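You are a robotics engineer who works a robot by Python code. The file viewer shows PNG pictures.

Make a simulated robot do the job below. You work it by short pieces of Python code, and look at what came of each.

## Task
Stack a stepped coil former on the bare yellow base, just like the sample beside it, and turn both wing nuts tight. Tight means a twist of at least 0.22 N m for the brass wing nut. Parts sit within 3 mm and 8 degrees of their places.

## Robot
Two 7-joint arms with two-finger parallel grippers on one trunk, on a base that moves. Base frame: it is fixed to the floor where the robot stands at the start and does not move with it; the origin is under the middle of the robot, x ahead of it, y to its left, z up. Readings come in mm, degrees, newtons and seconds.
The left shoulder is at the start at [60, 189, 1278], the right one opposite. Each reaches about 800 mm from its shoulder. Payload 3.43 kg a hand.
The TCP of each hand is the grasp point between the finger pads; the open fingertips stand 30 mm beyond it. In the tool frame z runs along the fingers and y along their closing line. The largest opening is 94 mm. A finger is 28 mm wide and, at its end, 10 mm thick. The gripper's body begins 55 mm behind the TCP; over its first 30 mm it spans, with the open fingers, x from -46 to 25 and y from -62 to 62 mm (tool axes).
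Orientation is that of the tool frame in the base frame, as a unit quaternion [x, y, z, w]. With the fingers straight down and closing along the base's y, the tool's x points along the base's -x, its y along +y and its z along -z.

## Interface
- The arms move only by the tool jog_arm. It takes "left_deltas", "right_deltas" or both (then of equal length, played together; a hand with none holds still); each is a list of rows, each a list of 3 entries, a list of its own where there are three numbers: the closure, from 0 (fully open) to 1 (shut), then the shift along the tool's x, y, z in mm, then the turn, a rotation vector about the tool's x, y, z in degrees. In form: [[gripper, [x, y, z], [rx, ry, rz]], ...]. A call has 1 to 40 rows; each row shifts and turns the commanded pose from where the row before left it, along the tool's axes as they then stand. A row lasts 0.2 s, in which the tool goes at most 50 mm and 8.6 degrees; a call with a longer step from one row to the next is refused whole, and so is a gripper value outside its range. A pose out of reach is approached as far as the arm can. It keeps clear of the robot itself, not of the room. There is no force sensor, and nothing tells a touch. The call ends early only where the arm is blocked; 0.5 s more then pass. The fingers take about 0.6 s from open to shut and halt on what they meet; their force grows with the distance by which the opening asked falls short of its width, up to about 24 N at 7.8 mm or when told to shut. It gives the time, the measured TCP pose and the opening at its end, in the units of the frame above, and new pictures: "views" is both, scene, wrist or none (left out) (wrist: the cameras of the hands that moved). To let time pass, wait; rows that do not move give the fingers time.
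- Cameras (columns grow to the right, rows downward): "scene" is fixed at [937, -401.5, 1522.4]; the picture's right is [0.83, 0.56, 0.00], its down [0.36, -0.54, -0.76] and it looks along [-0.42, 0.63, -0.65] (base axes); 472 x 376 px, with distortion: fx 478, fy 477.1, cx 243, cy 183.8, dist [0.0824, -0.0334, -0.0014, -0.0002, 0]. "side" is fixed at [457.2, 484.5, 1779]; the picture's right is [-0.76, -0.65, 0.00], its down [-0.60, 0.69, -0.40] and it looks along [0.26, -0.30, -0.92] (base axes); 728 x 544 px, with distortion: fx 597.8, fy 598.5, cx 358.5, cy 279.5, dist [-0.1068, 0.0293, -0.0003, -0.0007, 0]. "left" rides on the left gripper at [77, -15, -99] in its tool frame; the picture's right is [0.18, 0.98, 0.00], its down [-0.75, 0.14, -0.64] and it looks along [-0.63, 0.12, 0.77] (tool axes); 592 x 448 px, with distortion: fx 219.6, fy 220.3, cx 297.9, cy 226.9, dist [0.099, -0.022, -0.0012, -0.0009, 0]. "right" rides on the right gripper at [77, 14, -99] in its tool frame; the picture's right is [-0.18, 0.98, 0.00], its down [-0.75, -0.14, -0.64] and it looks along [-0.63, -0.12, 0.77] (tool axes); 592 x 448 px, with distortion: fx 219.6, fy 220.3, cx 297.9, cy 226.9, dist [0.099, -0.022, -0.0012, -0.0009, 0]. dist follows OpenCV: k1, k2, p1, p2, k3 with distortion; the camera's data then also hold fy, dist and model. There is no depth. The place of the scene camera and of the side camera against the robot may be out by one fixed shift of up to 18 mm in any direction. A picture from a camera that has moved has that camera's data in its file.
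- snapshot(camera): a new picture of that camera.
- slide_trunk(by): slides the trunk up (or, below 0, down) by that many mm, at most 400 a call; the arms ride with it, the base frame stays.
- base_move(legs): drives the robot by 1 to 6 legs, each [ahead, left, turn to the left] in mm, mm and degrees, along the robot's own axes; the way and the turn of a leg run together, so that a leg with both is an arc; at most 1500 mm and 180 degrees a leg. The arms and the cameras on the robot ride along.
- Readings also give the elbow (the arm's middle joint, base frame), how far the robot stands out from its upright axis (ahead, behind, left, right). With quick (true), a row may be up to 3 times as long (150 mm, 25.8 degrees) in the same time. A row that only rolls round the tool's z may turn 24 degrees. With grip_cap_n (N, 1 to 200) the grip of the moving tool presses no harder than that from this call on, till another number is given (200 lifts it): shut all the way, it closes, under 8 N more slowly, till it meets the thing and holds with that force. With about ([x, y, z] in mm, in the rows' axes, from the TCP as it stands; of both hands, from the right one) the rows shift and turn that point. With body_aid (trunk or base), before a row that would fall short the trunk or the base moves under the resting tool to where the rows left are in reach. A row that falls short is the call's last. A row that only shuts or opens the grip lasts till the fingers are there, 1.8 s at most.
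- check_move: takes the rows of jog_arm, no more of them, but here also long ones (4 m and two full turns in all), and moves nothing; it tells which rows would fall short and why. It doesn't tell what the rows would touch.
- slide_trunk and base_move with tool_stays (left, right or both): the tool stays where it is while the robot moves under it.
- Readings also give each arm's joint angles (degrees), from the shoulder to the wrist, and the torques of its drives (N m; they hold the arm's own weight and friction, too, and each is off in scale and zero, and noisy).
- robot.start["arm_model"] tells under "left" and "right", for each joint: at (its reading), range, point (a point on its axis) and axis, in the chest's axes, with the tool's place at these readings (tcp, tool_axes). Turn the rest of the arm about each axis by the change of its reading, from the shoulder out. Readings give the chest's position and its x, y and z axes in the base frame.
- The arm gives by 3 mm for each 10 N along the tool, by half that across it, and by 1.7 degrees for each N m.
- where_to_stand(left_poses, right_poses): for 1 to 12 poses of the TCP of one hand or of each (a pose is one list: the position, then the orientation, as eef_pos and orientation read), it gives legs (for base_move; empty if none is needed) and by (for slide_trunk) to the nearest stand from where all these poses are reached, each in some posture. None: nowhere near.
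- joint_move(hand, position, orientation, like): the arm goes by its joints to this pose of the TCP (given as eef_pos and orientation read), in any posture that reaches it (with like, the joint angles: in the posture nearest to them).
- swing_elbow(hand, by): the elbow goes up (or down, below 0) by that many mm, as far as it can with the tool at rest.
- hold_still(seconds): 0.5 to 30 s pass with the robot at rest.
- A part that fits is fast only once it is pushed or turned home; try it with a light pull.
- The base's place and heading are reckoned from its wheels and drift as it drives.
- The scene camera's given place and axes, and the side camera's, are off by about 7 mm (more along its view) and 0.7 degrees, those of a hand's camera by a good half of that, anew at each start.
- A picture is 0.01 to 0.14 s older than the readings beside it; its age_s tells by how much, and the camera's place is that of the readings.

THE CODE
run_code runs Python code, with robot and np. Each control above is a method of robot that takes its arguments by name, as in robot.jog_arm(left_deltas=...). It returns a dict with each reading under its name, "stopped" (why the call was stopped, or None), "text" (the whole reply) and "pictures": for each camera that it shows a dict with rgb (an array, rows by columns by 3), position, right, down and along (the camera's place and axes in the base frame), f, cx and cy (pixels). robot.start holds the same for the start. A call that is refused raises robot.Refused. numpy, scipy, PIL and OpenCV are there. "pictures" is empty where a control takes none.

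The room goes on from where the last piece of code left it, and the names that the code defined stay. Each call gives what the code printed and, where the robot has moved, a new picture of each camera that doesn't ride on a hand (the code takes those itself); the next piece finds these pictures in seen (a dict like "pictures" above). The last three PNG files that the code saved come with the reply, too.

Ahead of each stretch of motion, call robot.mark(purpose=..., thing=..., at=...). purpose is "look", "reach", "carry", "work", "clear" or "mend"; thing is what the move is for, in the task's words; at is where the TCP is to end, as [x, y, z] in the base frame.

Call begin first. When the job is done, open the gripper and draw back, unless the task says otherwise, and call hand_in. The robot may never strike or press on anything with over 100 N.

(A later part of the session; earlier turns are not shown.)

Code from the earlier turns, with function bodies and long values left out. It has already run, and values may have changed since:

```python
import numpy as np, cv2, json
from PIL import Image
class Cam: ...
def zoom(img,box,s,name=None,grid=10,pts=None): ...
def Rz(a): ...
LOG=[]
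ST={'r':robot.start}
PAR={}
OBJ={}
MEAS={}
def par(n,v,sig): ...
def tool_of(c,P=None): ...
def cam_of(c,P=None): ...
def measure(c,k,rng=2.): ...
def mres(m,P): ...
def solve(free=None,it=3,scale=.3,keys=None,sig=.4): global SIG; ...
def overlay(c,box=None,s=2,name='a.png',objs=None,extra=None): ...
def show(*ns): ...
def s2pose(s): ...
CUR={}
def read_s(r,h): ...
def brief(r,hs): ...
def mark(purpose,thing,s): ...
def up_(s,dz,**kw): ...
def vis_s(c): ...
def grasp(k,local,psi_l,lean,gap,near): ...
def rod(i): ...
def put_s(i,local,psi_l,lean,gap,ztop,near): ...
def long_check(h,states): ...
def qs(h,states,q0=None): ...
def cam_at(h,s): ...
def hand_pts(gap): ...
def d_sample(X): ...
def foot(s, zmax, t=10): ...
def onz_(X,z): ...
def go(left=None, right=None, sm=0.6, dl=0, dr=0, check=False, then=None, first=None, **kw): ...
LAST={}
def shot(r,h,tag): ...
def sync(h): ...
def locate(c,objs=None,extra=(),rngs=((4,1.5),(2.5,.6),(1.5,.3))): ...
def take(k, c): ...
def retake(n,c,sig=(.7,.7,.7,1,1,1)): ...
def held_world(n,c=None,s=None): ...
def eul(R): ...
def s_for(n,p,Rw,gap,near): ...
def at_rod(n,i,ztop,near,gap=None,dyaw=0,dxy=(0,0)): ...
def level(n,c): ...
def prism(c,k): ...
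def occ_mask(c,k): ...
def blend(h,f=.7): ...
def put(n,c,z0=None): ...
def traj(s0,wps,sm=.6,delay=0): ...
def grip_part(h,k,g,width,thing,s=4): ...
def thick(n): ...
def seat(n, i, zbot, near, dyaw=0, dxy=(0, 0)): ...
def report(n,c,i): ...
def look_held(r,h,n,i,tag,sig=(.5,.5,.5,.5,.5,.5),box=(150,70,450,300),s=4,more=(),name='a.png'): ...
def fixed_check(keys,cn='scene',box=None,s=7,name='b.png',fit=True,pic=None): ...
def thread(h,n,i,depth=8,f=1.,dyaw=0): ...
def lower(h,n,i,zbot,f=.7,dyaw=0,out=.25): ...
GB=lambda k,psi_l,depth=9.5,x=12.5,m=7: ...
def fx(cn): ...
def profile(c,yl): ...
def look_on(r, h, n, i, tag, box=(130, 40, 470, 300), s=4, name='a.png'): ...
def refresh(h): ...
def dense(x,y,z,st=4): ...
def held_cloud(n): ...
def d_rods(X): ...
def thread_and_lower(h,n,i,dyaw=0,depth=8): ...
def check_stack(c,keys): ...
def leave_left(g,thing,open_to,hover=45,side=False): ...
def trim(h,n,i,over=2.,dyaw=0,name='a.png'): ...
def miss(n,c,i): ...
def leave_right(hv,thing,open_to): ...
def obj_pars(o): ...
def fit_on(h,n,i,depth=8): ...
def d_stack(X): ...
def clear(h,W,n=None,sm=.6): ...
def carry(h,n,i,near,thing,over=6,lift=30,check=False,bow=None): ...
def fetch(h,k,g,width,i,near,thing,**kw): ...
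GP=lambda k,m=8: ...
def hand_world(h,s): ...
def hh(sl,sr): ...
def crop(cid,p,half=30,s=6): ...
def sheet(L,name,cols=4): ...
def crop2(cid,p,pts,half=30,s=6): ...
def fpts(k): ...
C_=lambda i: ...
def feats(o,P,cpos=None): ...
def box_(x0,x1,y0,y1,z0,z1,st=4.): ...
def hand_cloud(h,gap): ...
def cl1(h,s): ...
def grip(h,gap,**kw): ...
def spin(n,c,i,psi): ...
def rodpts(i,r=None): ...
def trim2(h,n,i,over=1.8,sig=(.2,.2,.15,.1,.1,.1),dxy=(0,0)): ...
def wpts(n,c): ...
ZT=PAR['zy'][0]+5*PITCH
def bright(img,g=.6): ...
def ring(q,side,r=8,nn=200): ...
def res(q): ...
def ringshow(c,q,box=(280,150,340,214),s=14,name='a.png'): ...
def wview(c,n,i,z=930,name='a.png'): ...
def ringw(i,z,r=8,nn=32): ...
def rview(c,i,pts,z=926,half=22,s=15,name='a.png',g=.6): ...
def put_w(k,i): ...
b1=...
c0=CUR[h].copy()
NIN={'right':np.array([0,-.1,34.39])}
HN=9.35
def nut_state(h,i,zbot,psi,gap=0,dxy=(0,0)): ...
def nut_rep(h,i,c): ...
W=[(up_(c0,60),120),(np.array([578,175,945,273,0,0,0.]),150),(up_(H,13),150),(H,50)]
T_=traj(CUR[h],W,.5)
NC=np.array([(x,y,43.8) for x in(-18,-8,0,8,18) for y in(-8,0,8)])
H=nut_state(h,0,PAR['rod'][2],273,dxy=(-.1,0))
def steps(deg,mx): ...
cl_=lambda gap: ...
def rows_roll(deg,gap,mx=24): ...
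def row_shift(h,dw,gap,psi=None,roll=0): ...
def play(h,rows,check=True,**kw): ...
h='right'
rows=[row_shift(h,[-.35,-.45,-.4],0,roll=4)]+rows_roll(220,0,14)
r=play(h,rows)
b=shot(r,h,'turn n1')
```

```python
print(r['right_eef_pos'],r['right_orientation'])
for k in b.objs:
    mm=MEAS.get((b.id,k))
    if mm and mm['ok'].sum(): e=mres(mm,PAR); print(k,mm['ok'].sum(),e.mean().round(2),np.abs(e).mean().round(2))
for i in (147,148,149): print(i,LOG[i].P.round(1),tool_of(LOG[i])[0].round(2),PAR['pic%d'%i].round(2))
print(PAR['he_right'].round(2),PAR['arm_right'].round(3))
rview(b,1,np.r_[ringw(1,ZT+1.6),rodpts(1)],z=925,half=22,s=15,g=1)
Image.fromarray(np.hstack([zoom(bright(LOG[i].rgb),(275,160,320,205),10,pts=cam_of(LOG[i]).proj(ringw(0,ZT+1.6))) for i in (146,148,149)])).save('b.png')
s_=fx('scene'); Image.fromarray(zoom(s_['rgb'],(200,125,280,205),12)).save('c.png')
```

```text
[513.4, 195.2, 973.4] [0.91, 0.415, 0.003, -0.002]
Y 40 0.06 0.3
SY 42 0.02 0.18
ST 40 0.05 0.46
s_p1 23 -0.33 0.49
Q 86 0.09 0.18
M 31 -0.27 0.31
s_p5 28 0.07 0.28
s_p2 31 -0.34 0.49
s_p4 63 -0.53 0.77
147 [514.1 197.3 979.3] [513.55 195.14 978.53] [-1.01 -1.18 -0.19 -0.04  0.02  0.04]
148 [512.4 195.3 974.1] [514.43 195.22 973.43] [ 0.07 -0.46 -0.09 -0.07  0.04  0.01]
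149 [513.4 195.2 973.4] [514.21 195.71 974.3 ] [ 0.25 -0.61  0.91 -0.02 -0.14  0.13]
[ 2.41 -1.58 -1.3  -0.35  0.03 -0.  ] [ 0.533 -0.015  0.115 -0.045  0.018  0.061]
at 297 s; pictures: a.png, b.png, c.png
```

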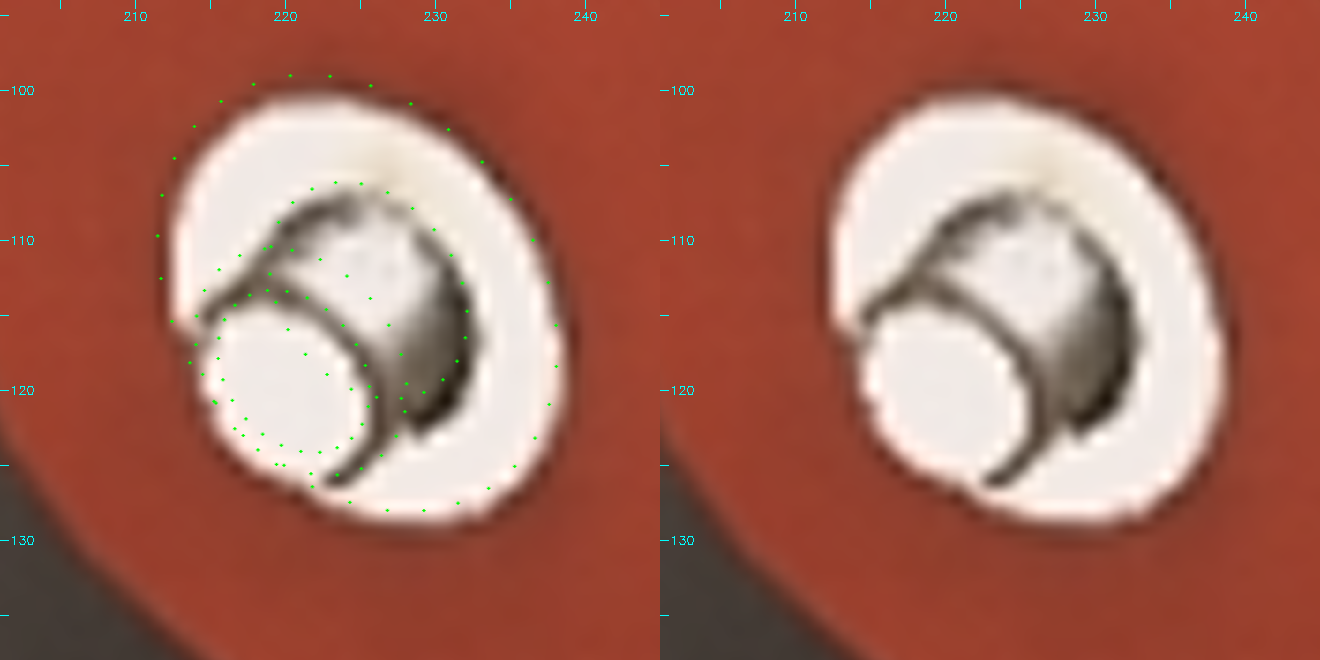

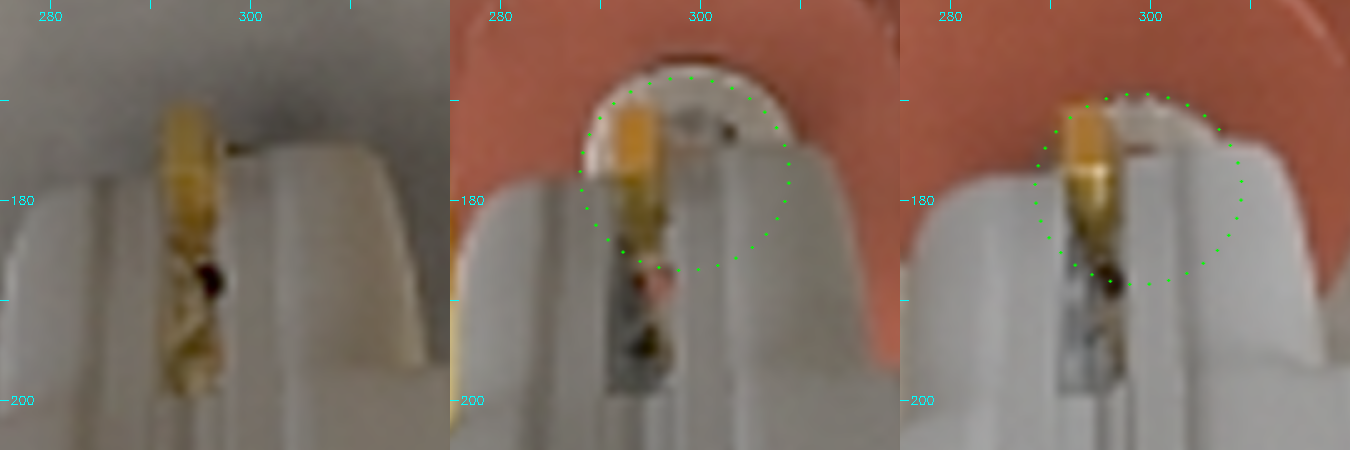

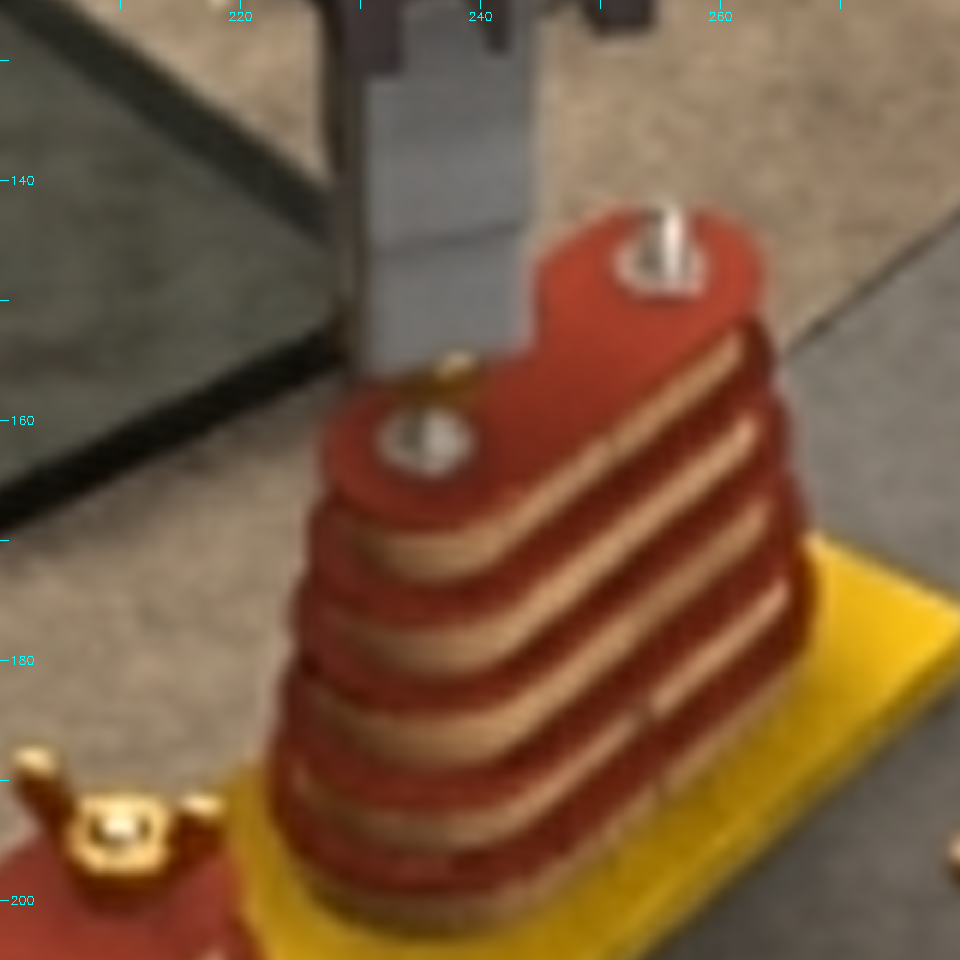

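```python
good=('Y','SY','ST','Q','s_p4','n1','w1')
ids=[116,117,118,119,127,128,133,134,135,136,141,142,143,147,148,149]
for it in range(2):
    for i in ids:
        for k in ('s_p4',): measure(LOG[i],k,1.5)
    keys=[(i,k) for i in ids for k in good if (i,k) in MEAS and MEAS[(i,k)]['ok'].sum()>7]
    print(solve(free=['s_p4','zs_p4']+['pic%d'%i for i in ids],keys=keys,it=3)); show('s_p4','zs_p4')
for i in (147,148,149):
    c=LOG[i]; P,Rt=tool_of(c); X=P+Rt@(NIN['right']+[0,0,HN]); print(i,(X[:2]-rod(0)[:2]).round(2),round(X[2]-PAR['rod'][2],2),[(k,mres(MEAS[(i,k)],PAR).mean().round(2),np.abs(mres(MEAS[(i,k)],PAR)).mean().round(2)) for k in good if (i,k) in keys])
overlay(b,(180,70,340,210),8,'a.png',objs=['s_p4','Y'])
rview(b,1,np.r_[ringw(1,ZT+1.6),rodpts(1)],z=925,half=22,s=15,g=1,name='b.png')
```

```text
(3291, 0.102)
s_p4 [516.88 226.18  85.24] +- [0.1  0.09 0.18]
zs_p4 [917.61] +- [0.18]
(3312, 0.103)
s_p4 [516.97 226.19  85.22] +- [0.1  0.09 0.18]
zs_p4 [917.55] +- [0.17]
147 [-0.62  0.25] 3.67 [('Y', np.float64(0.1), np.float64(0.16)), ('SY', np.float64(0.02), np.float64(0.11)), ('Q', np.float64(0.02), np.float64(0.08)), ('s_p4', np.float64(-0.02), np.float64(0.26))]
148 [0.5  0.57] -1.36 [('Y', np.float64(0.06), np.float64(0.14)), ('SY', np.float64(0.04), np.float64(0.1)), ('Q', np.float64(0.02), np.float64(0.08)), ('s_p4', np.float64(-0.07), np.float64(0.29))]
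149 [0.85 1.17] -0.84 [('Y', np.float64(-0.16), np.float64(0.26)), ('SY', np.float64(0.04), np.float64(0.08)), ('ST', np.float64(-0.14), np.float64(0.29)), ('Q', np.float64(0.1), np.float64(0.14)), ('s_p4', np.float64(-0.49), np.float64(0.76))]
at 297 s; pictures: a.png, b.png
```

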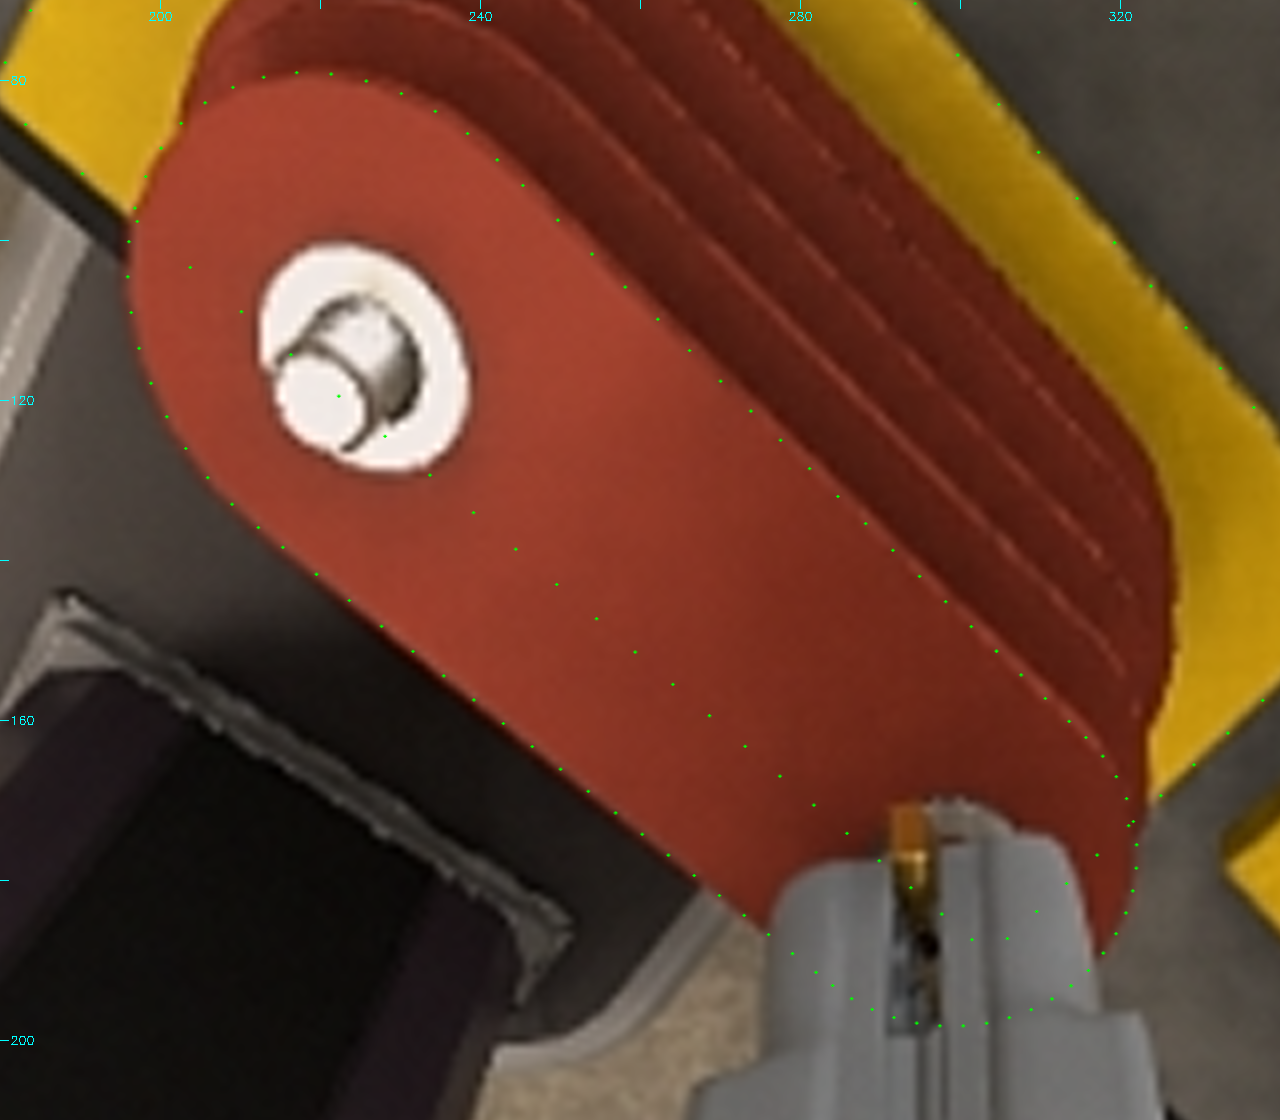

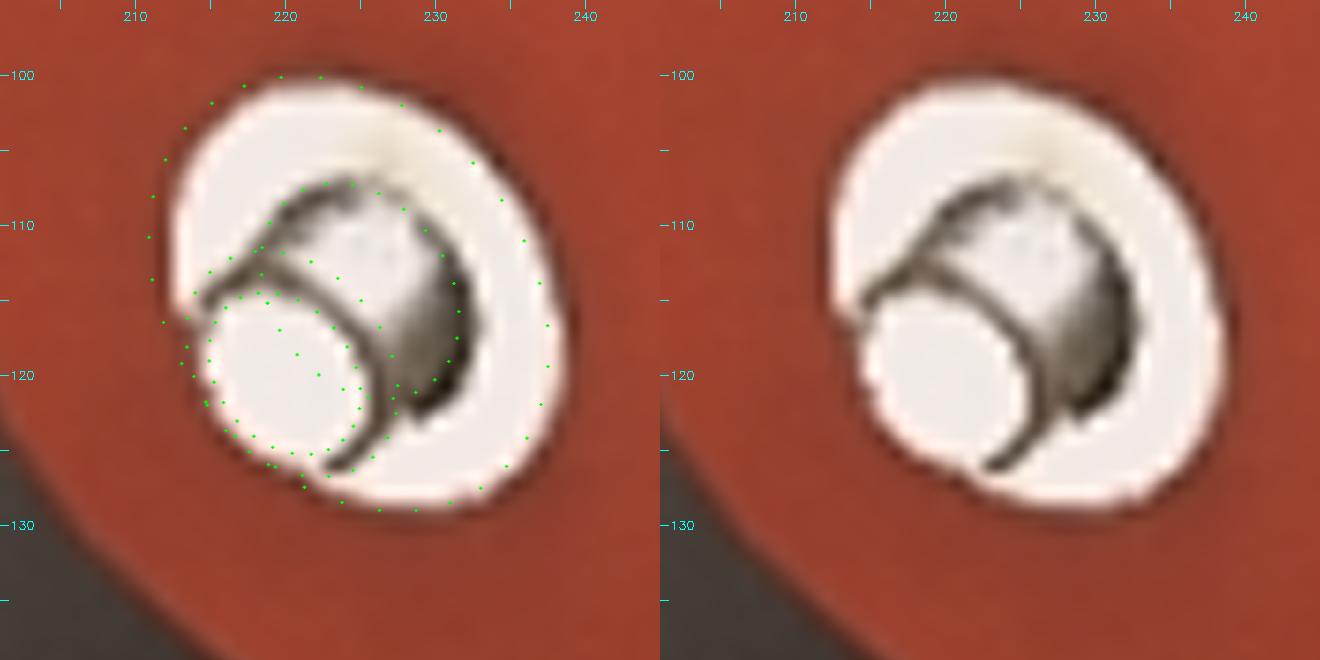

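```python
PAR['zs_p4'][0]=ZT; PAR['s_p4'][:2]=[516.6,226.1]
def loc2(c,objs=('Y','SY','ST','Q')):
    c.objs=[k for k in objs if k in c.objs]; locate(c)
loc2(b); X0_=nut_rep('right',0,b)
h='right'; r=play(h,[row_shift(h,[0,0,1.3],0)]*3); b=shot(r,h,'pull n1'); loc2(b); X1_=nut_rep(h,0,b); print(r['right_eef_pos'],(X1_-X0_).round(2))
Image.fromarray(np.hstack([zoom(bright(LOG[i].rgb),(275,155,320,205),12,pts=cam_of(LOG[i]).proj(ringw(0,ZT+1.6))) for i in (149,b.id)])).save('b.png')
```

```text
pic 149 {'Y': 40, 'SY': 42, 'ST': 40, 'Q': 86} (208, 0.135) [ 0.8  -0.65  0.66 -0.06 -0.06  0.06] +- [0.15 0.19 0.17 0.06 0.05 0.03]
nut bottom - rod [0.8  1.07] over tip -0.75 hand off [ 1.35  1.41  2.15  0.1   0.37 -0.11]
t 298.0 gap 2.3 j7 159.2 tq [-0.19, -9.1, -7.58, -3.22, -0.08, 0.04, -0.05] stopped None
pic 150 {'Y': 41, 'SY': 45, 'ST': 40, 'Q': 86} (212, 0.115) [ 1.09  0.38  0.11  0.07 -0.06  0.04] +- [0.15 0.19 0.17 0.05 0.05 0.03]
nut bottom - rod [0.79 1.24] over tip 1.96 hand off [ 1.34  1.56  0.96  0.09  0.44 -0.05]
[512.9, 194.9, 976.6] [-0.01  0.18  2.71]
at 298 s; pictures: scene, side, b.png
```

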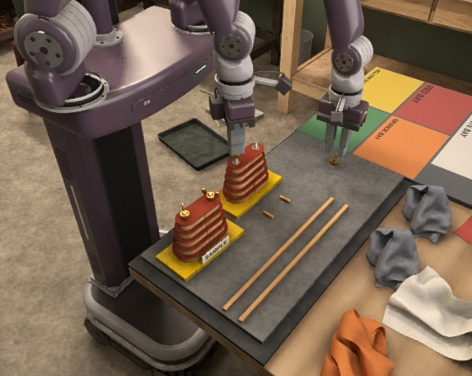

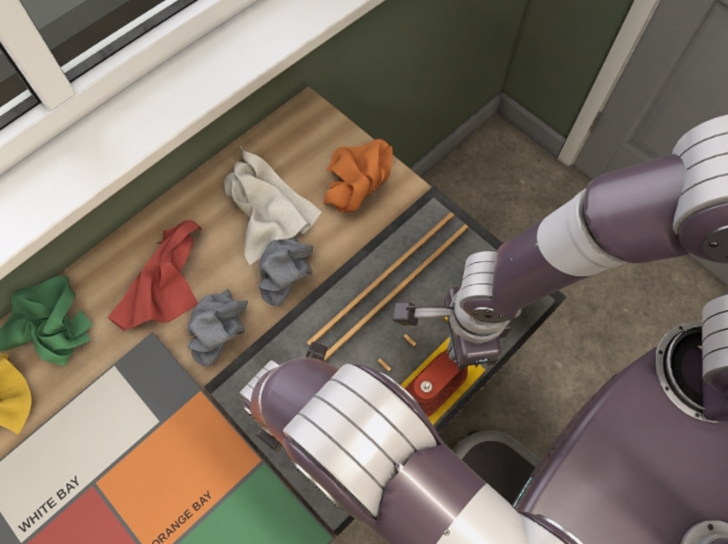

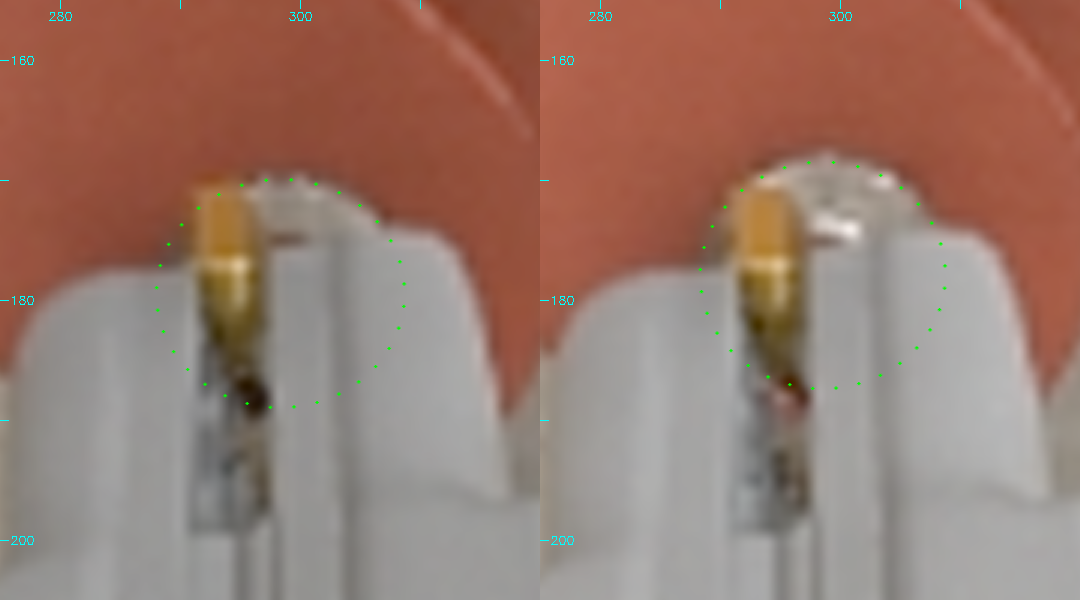

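```python
h='right'; mark('mend','right wing nut',CUR[h]); CIR=[(vis_s(b)[3],X1_.copy(),b.id)]
for d in (-110,-110,-100):
    r=play(h,rows_roll(d,0,24)); b=shot(r,h,'back n1'); loc2(b); X=nut_rep(h,0,b); CIR.append((vis_s(b)[3],X,b.id)); print(r['right_eef_pos'],vis_s(b).round(1))
Image.fromarray(np.vstack([np.hstack([zoom(bright(LOG[i].rgb),(275,150,320,195),7,pts=cam_of(LOG[i]).proj(ringw(0,ZT+1.6))) for _,_,i in CIR])])).save('b.png')
overlay(b,(130,20,470,300),4,'a.png')
```

```text
t 299.7 gap 2.3 j7 50.4 tq [-0.22, -8.7, -7.03, -3.01, -0.12, 0.03, 0.0] stopped None
pic 151 {'Y': 47, 'SY': 37, 'ST': 74, 'Q': 74} (232, 0.107) [-0.05  0.48  0.78  0.05 -0.01 -0.05] +- [0.15 0.21 0.15 0.06 0.05 0.04]
nut bottom - rod [0.2  0.69] over tip 2.11 hand off [ 0.7   1.17  1.11 -0.45 -0.23 -0.38]
[513.3, 194.8, 976.9] [ 5.143e+02  1.955e+02  9.469e+02  1.585e+02 -2.000e-01 -4.000e-01
  0.000e+00]
t 301.5 gap 2.3 j7 -59.6 tq [-0.27, -8.88, -7.11, -3.28, -0.11, 0.05, -0.1] stopped None
pic 152 {'Y': 52, 'SY': 22, 'Q': 115} (189, 0.065) [ 0.04 -0.76  0.09 -0.03  0.02  0.01] +- [0.2  0.19 0.25 0.06 0.07 0.05]
nut bottom - rod [ 0.56 -0.34] over tip 1.33 hand off [ 0.98  0.14  0.33 -0.25  0.07  0.14]
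[513.3, 195.0, 976.3] [5.146e+02 1.945e+02 9.461e+02 2.687e+02 1.000e-01 1.000e-01 0.000e+00]
t 303.1 gap 2.3 j7 -159.6 tq [-0.01, -9.63, -7.25, -2.75, -0.02, 0.05, -0.05] stopped None
pic 153 {'Y': 47, 'SY': 35, 'ST': 62} (144, 0.31) [ 0.4  -0.38  0.19  0.   -0.07  0.05] +- [0.18 0.19 0.21 0.06 0.06 0.05]
nut bottom - rod [0.47 1.16] over tip 1.47 hand off [ 0.99  1.54  0.47 -0.06  0.15 -0.13]
[512.8, 195.9, 976.6] [ 5.146e+02  1.959e+02  9.463e+02  3.689e+02  2.000e-01 -1.000e-01
  0.000e+00]
at 303 s; pictures: scene, side, b.png, a.png
```

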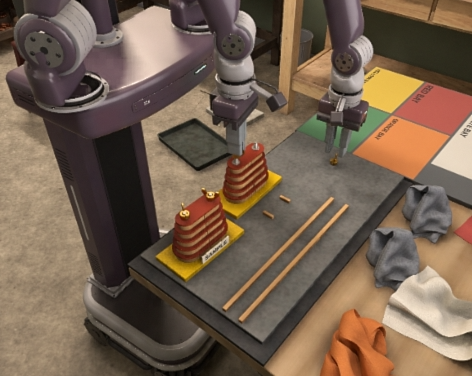

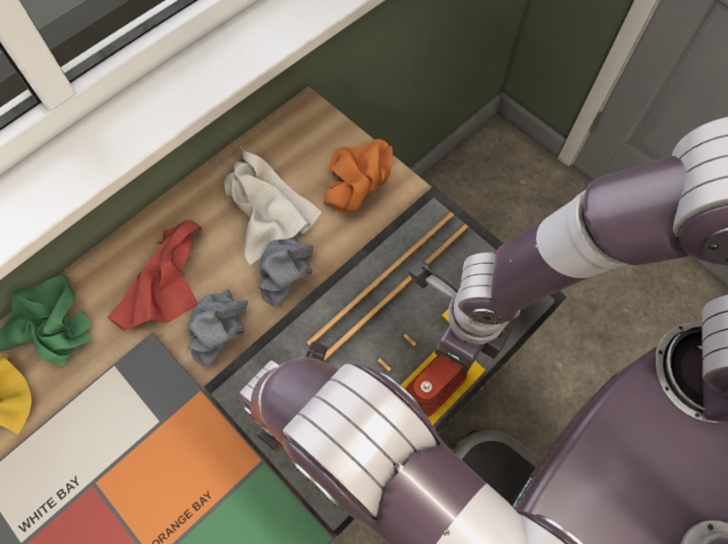

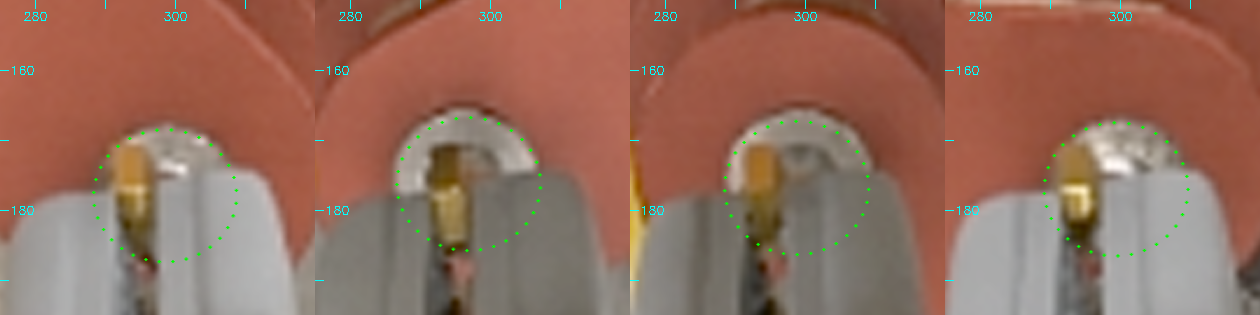

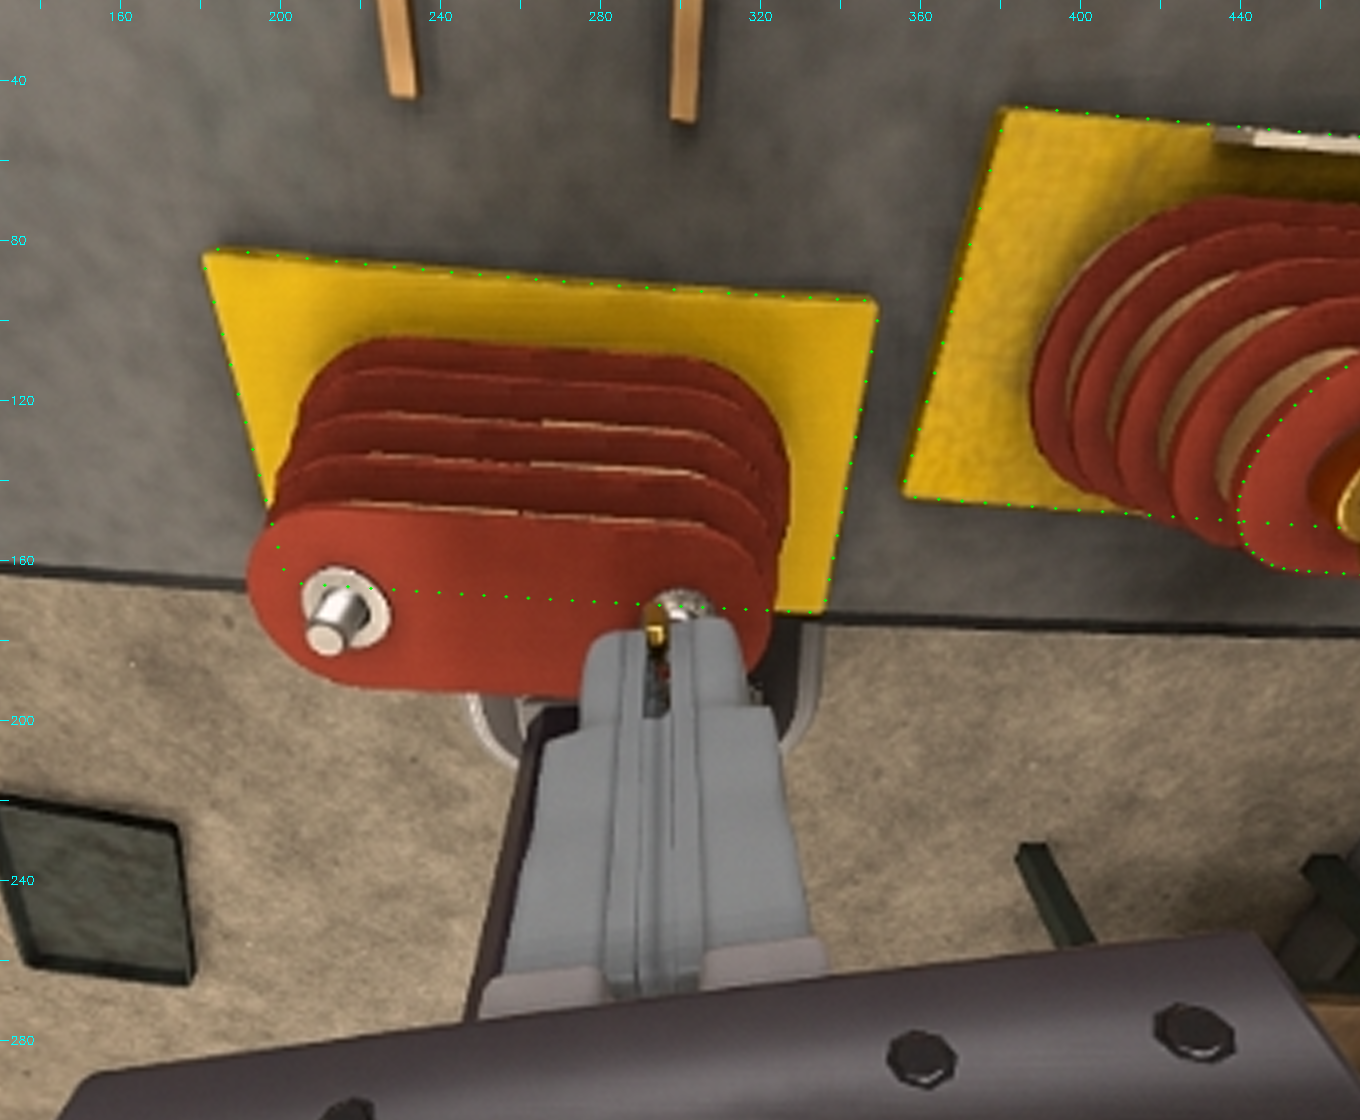

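```python
h='right'; mark('work','right wing nut',nut_state(h,0,PAR['rod'][2]-2,369))
rows=[row_shift(h,[-.5,-.8,-.8],0),row_shift(h,[0,0,-1.5],0),row_shift(h,[0,0,-1.5],0),row_shift(h,[0,0,-1.],0),row_shift(h,[0,0,-.5],0)]
r=play(h,rows); b=shot(r,h,'press n1'); loc2(b); X=nut_rep(h,0,b); print(r['right_eef_pos'])
Image.fromarray(np.hstack([zoom(bright(LOG[i].rgb),(275,155,320,205),12,pts=cam_of(LOG[i]).proj(ringw(0,ZT+1.6))) for i in (153,b.id)])).save('b.png')
```

```text
t 304.2 gap 2.3 j7 -160.0 tq [0.66, -8.33, -6.76, -3.27, -0.2, -0.29, -0.04] stopped None
pic 154 {'Y': 46, 'SY': 36, 'ST': 60} (142, 0.294) [ 0.43 -1.04  0.49 -0.01 -0.05  0.07] +- [0.18 0.18 0.2  0.06 0.06 0.05]
nut bottom - rod [ 0.27 -0.3 ] over tip -2.02 hand off [ 1.3   0.87  2.28 -0.28  0.13 -0.08]
[513.7, 195.7, 972.3]
at 304 s; pictures: scene, side, b.png
```

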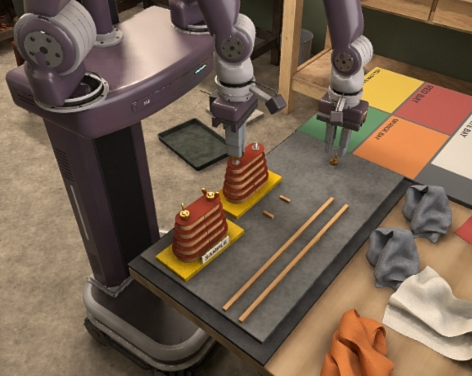

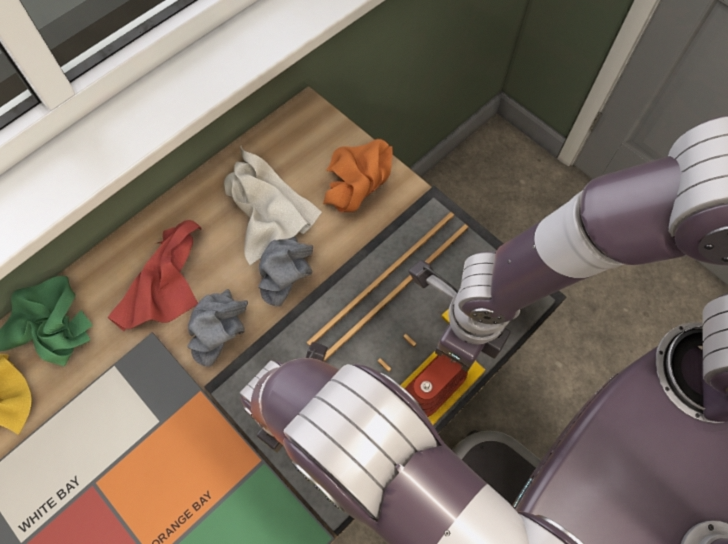

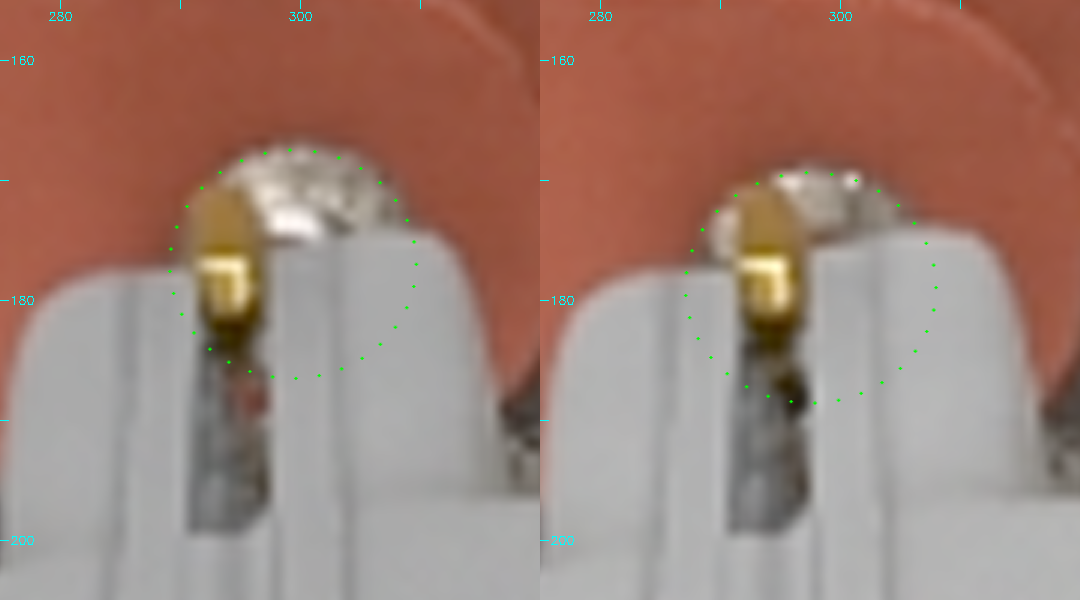

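```python
h='right'
for d,dz in ((100,0),(225,-.6)):
    rows=([row_shift(h,[0,0,dz],0,roll=5)] if dz else []); rows+=rows_roll(d-(5 if dz else 0),0,14)
    r=play(h,rows); b=shot(r,h,'turn n1'); loc2(b); X=nut_rep(h,0,b); print(r['right_eef_pos'],vis_s(b).round(1))
Image.fromarray(np.hstack([zoom(bright(LOG[i].rgb),(275,155,320,205),9,pts=cam_of(LOG[i]).proj(ringw(0,ZT+1.6))) for i in (b.id-1,b.id,149)])).save('b.png')
```

```text
t 306.4 gap 2.3 j7 -60.3 tq [0.37, -9.32, -7.45, -3.16, -0.04, 0.07, -0.05] stopped None
pic 155 {'Y': 53, 'SY': 22, 'Q': 114} (189, 0.085) [-0.11 -0.95  0.03 -0.05  0.01  0.06] +- [0.2  0.18 0.25 0.06 0.07 0.05]
nut bottom - rod [ 0.11 -0.66] over tip -3.38 hand off [ 1.06  0.62  0.92 -0.04  0.06 -0.01]
[512.1, 194.7, 971.2] [ 5.141e+02  1.942e+02  9.414e+02  2.690e+02  1.000e-01 -0.000e+00
  0.000e+00]
t 310.3 gap 2.3 j7 165.3 tq [-0.39, -8.99, -7.48, -3.12, -0.17, -0.09, -0.04] stopped None
pic 156 {'Y': 43, 'SY': 40, 'ST': 44, 'Q': 59} (186, 0.146) [ 0.3   0.2   0.57  0.03 -0.04  0.03] +- [0.15 0.19 0.17 0.06 0.05 0.04]
nut bottom - rod [0.52 0.22] over tip -3.7 hand off [ 1.6   1.44  1.2  -0.05  0.   -0.23]
[513.3, 194.2, 970.1] [ 5.147e+02  1.950e+02  9.411e+02  4.400e+01  0.000e+00 -2.000e-01
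  0.000e+00]
at 310 s; pictures: scene, side, b.png
```

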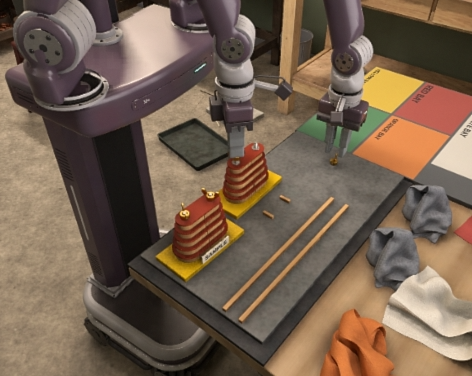

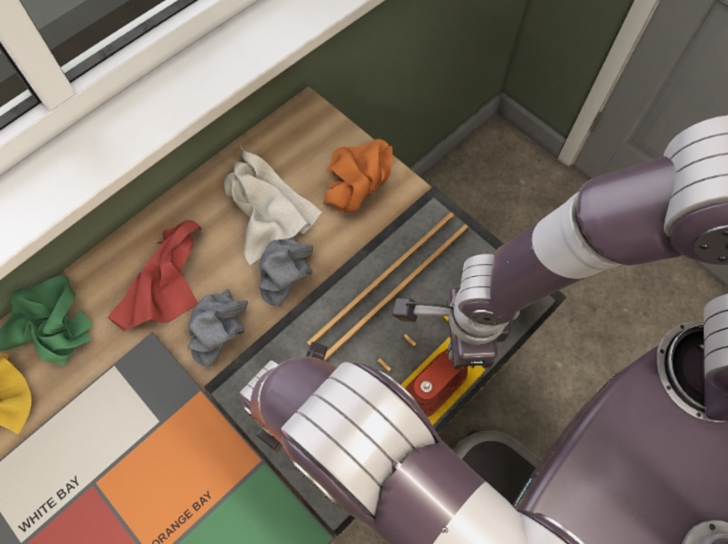

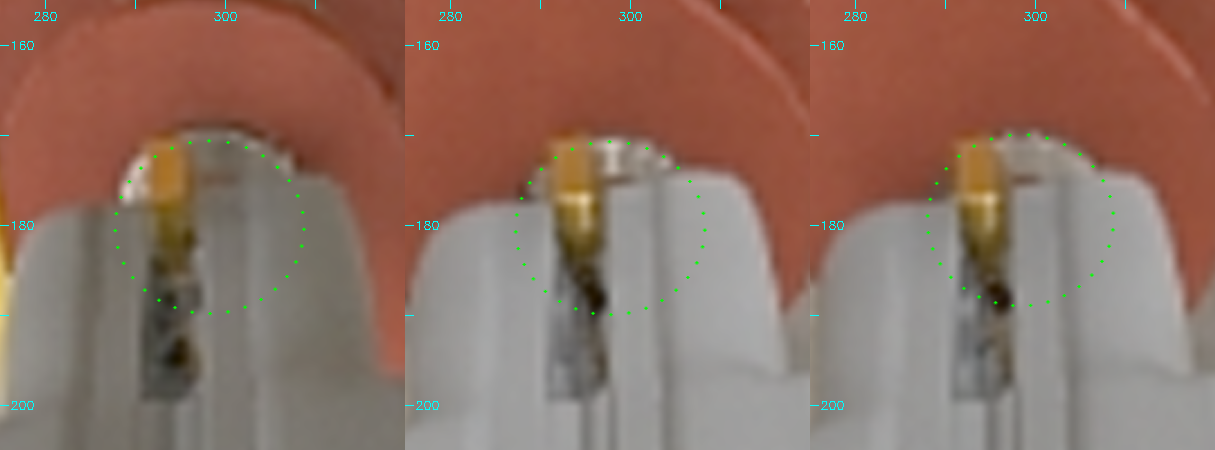

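```python
h='right'; mark('work','right wing nut',CUR[h])
psiN=vis_s(b)[3]
rows=[[cl_(43),[0,0,0],[0,0,0]]]+rows_roll(-330,43,24)
r=play(h,rows); b=shot(r,h,'open n1'); loc2(b); print(vis_s(b).round(2),r['right_eef_pos'])
def fit_nut(c,k,i,yaw,z,holes=False):
    par(k,[*rod(i)[:2],yaw],[.6,.6,8]); par('z'+k,z,2.); OBJ[k]=dict(kind='n',k=5,pose=k,z='z'+k,on=False,stack=True,holes=holes)
    for rng in (3,2,1.2):
        measure(c,k,rng); solve(free=[k,'z'+k],keys=[(c.id,k)],it=2)
    mm=MEAS[(c.id,k)]; print('nut',(PAR[k][:2]-rod(i)[:2]).round(2),'yaw',PAR[k][2].round(1),'hub top over plate',(PAR['z'+k]-ZT).round(2),'bottom over tip',(PAR['z'+k]-HN-PAR['rod'][2]).round(2),'n',mm['ok'].sum(),np.median(np.abs(mres(mm,PAR))).round(2),SIG['z'+k].round(2))
    rview(c,i,fpts(k),z=PAR['z'+k][0]+3,half=32,s=10,g=.75)
fit_nut(b,'s_n1',0,psiN,PAR['rod'][2]-4.3+HN,holes=True)
```

```text
t 314.4 gap 42.0 j7 -164.9 tq [-0.09, -9.57, -7.17, -2.68, -0.02, -0.09, -0.06] stopped None
pic 157 {'Y': 43, 'SY': 36, 'ST': 62} (141, 0.315) [ 0.43 -0.65  0.12  0.01 -0.08 -0.02] +- [0.17 0.2  0.2  0.06 0.06 0.05]
[ 5.1439e+02  1.9494e+02  9.4055e+02  3.7404e+02  4.9000e-01 -1.4000e-01
  4.3000e+01] [513.0, 194.3, 969.9]
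nut [0.23 0.63] yaw 44.0 hub top over plate [15.25] bottom over tip [-6.51] n 71 0.48 [0.74]
at 314 s; pictures: scene, side, a.png
```

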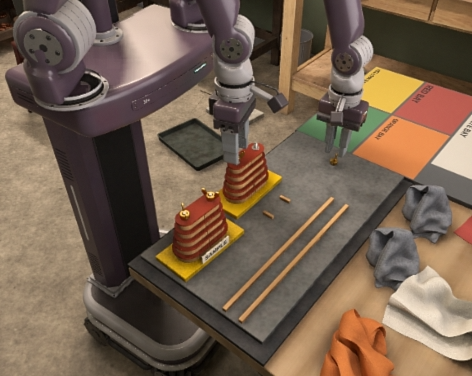

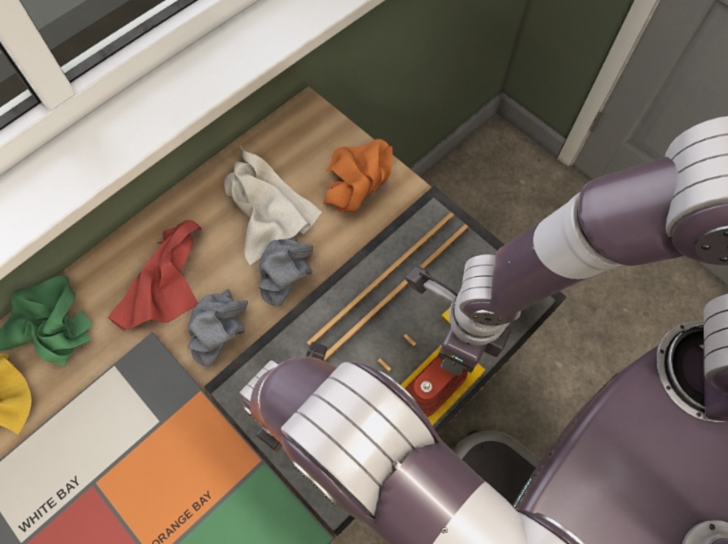

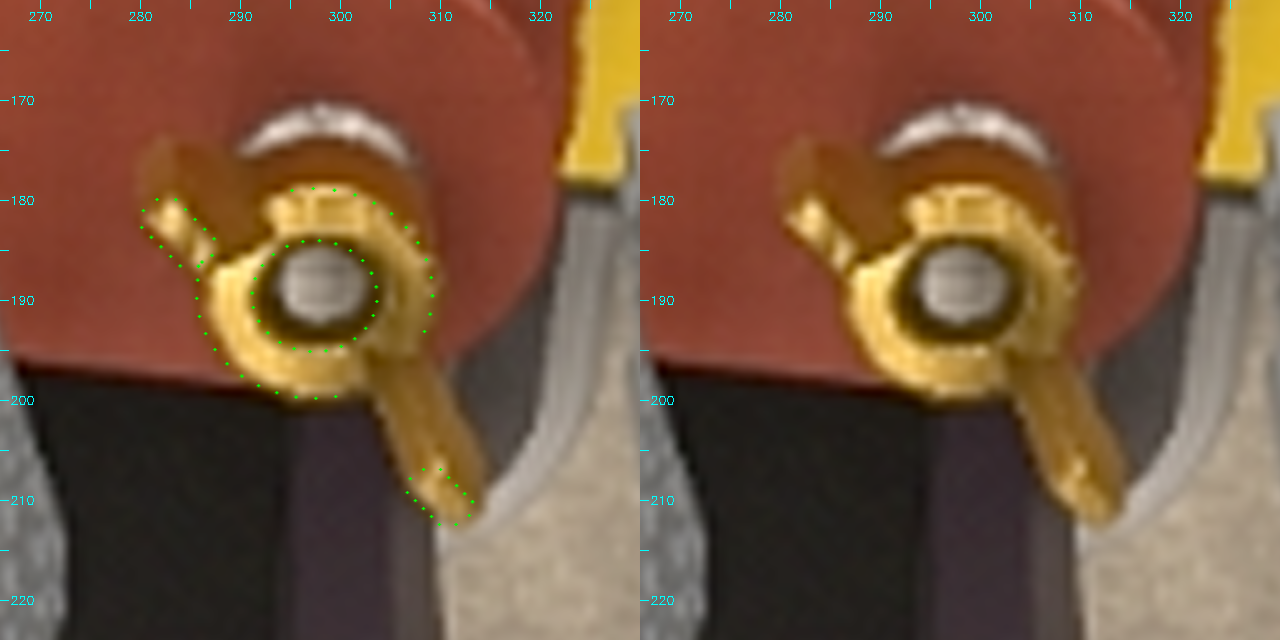

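```python
def nutpts(i,yaw,z):
    p=np.r_[rod(i)[:2],z]; return p+np.concatenate([f[0] for f in feats(dict(kind='n'),PAR)])@Rz(yaw).T
def nview(c,i,yaw,zs,half=24,s=9,name='a.png'):
    cc=cam_of(c); uv=cc.proj(np.r_[rod(i)[:2],933]); u,v=int(round(uv[0])),int(round(uv[1])); im=bright(c.rgb,.75); box=(u-half,v-half,u+half,v+half)
    L=[zoom(im,box,s,grid=5,pts=cc.proj(np.r_[rodpts(i)[:24],ringw(i,ZT+1.6)]))]
    for z in zs:
        o=zoom(im,box,s,grid=5,pts=cc.proj(nutpts(i,yaw,ZT+z))); cv2.putText(o,str(z),(o.shape[1]-60,o.shape[0]-8),0,.6,(255,255,0),2); L.append(o)
    sheet(L,name,3)
nview(b,0,44,(11,13,14,15,17.5))
print([(k,mres(MEAS[(b.id,k)],PAR).round(1)) for k in ('Y','SY')])
s_=fx('scene'); Image.fromarray(zoom(s_['rgb'],(200,125,280,205),12)).save('c.png')
```

```text
[('Y', array([-0. , -0.1,  0.1, -0. ,  0.1,  0.1,  0. ,  0.1,  0.1,  0.1, -1.4,
       -1.4,  0.6,  0.5, -1.3, -1.5, -0.3, -1.4, -1.5, -1.4, -0.3, -1.3,
       -1.4, -1.1,  0.5,  1. , -1.5, -1.3,  0.4,  1. ,  1. ,  1. ,  0.9,
        0.8,  0.4,  0.2,  0.4,  0.4,  0.1,  0.4,  0. ,  0.2,  0.1])), ('SY', array([-0. ,  0.2, -0.5, -0. , -0. , -0.3,  0.3, -0.2, -0.1, -0.1,  0.1,
       -0. , -0. , -0. ,  0.2,  0. , -0.1,  0.2,  0.1,  0.1, -0.1,  0.2,
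        0.4,  0.3,  0.1,  0.3,  0. ,  0.4,  0.5,  0.3,  0.5,  0.4,  0.1,
       -0.3, -0.3, -0.3]))]
at 314 s; pictures: a.png, c.png
```

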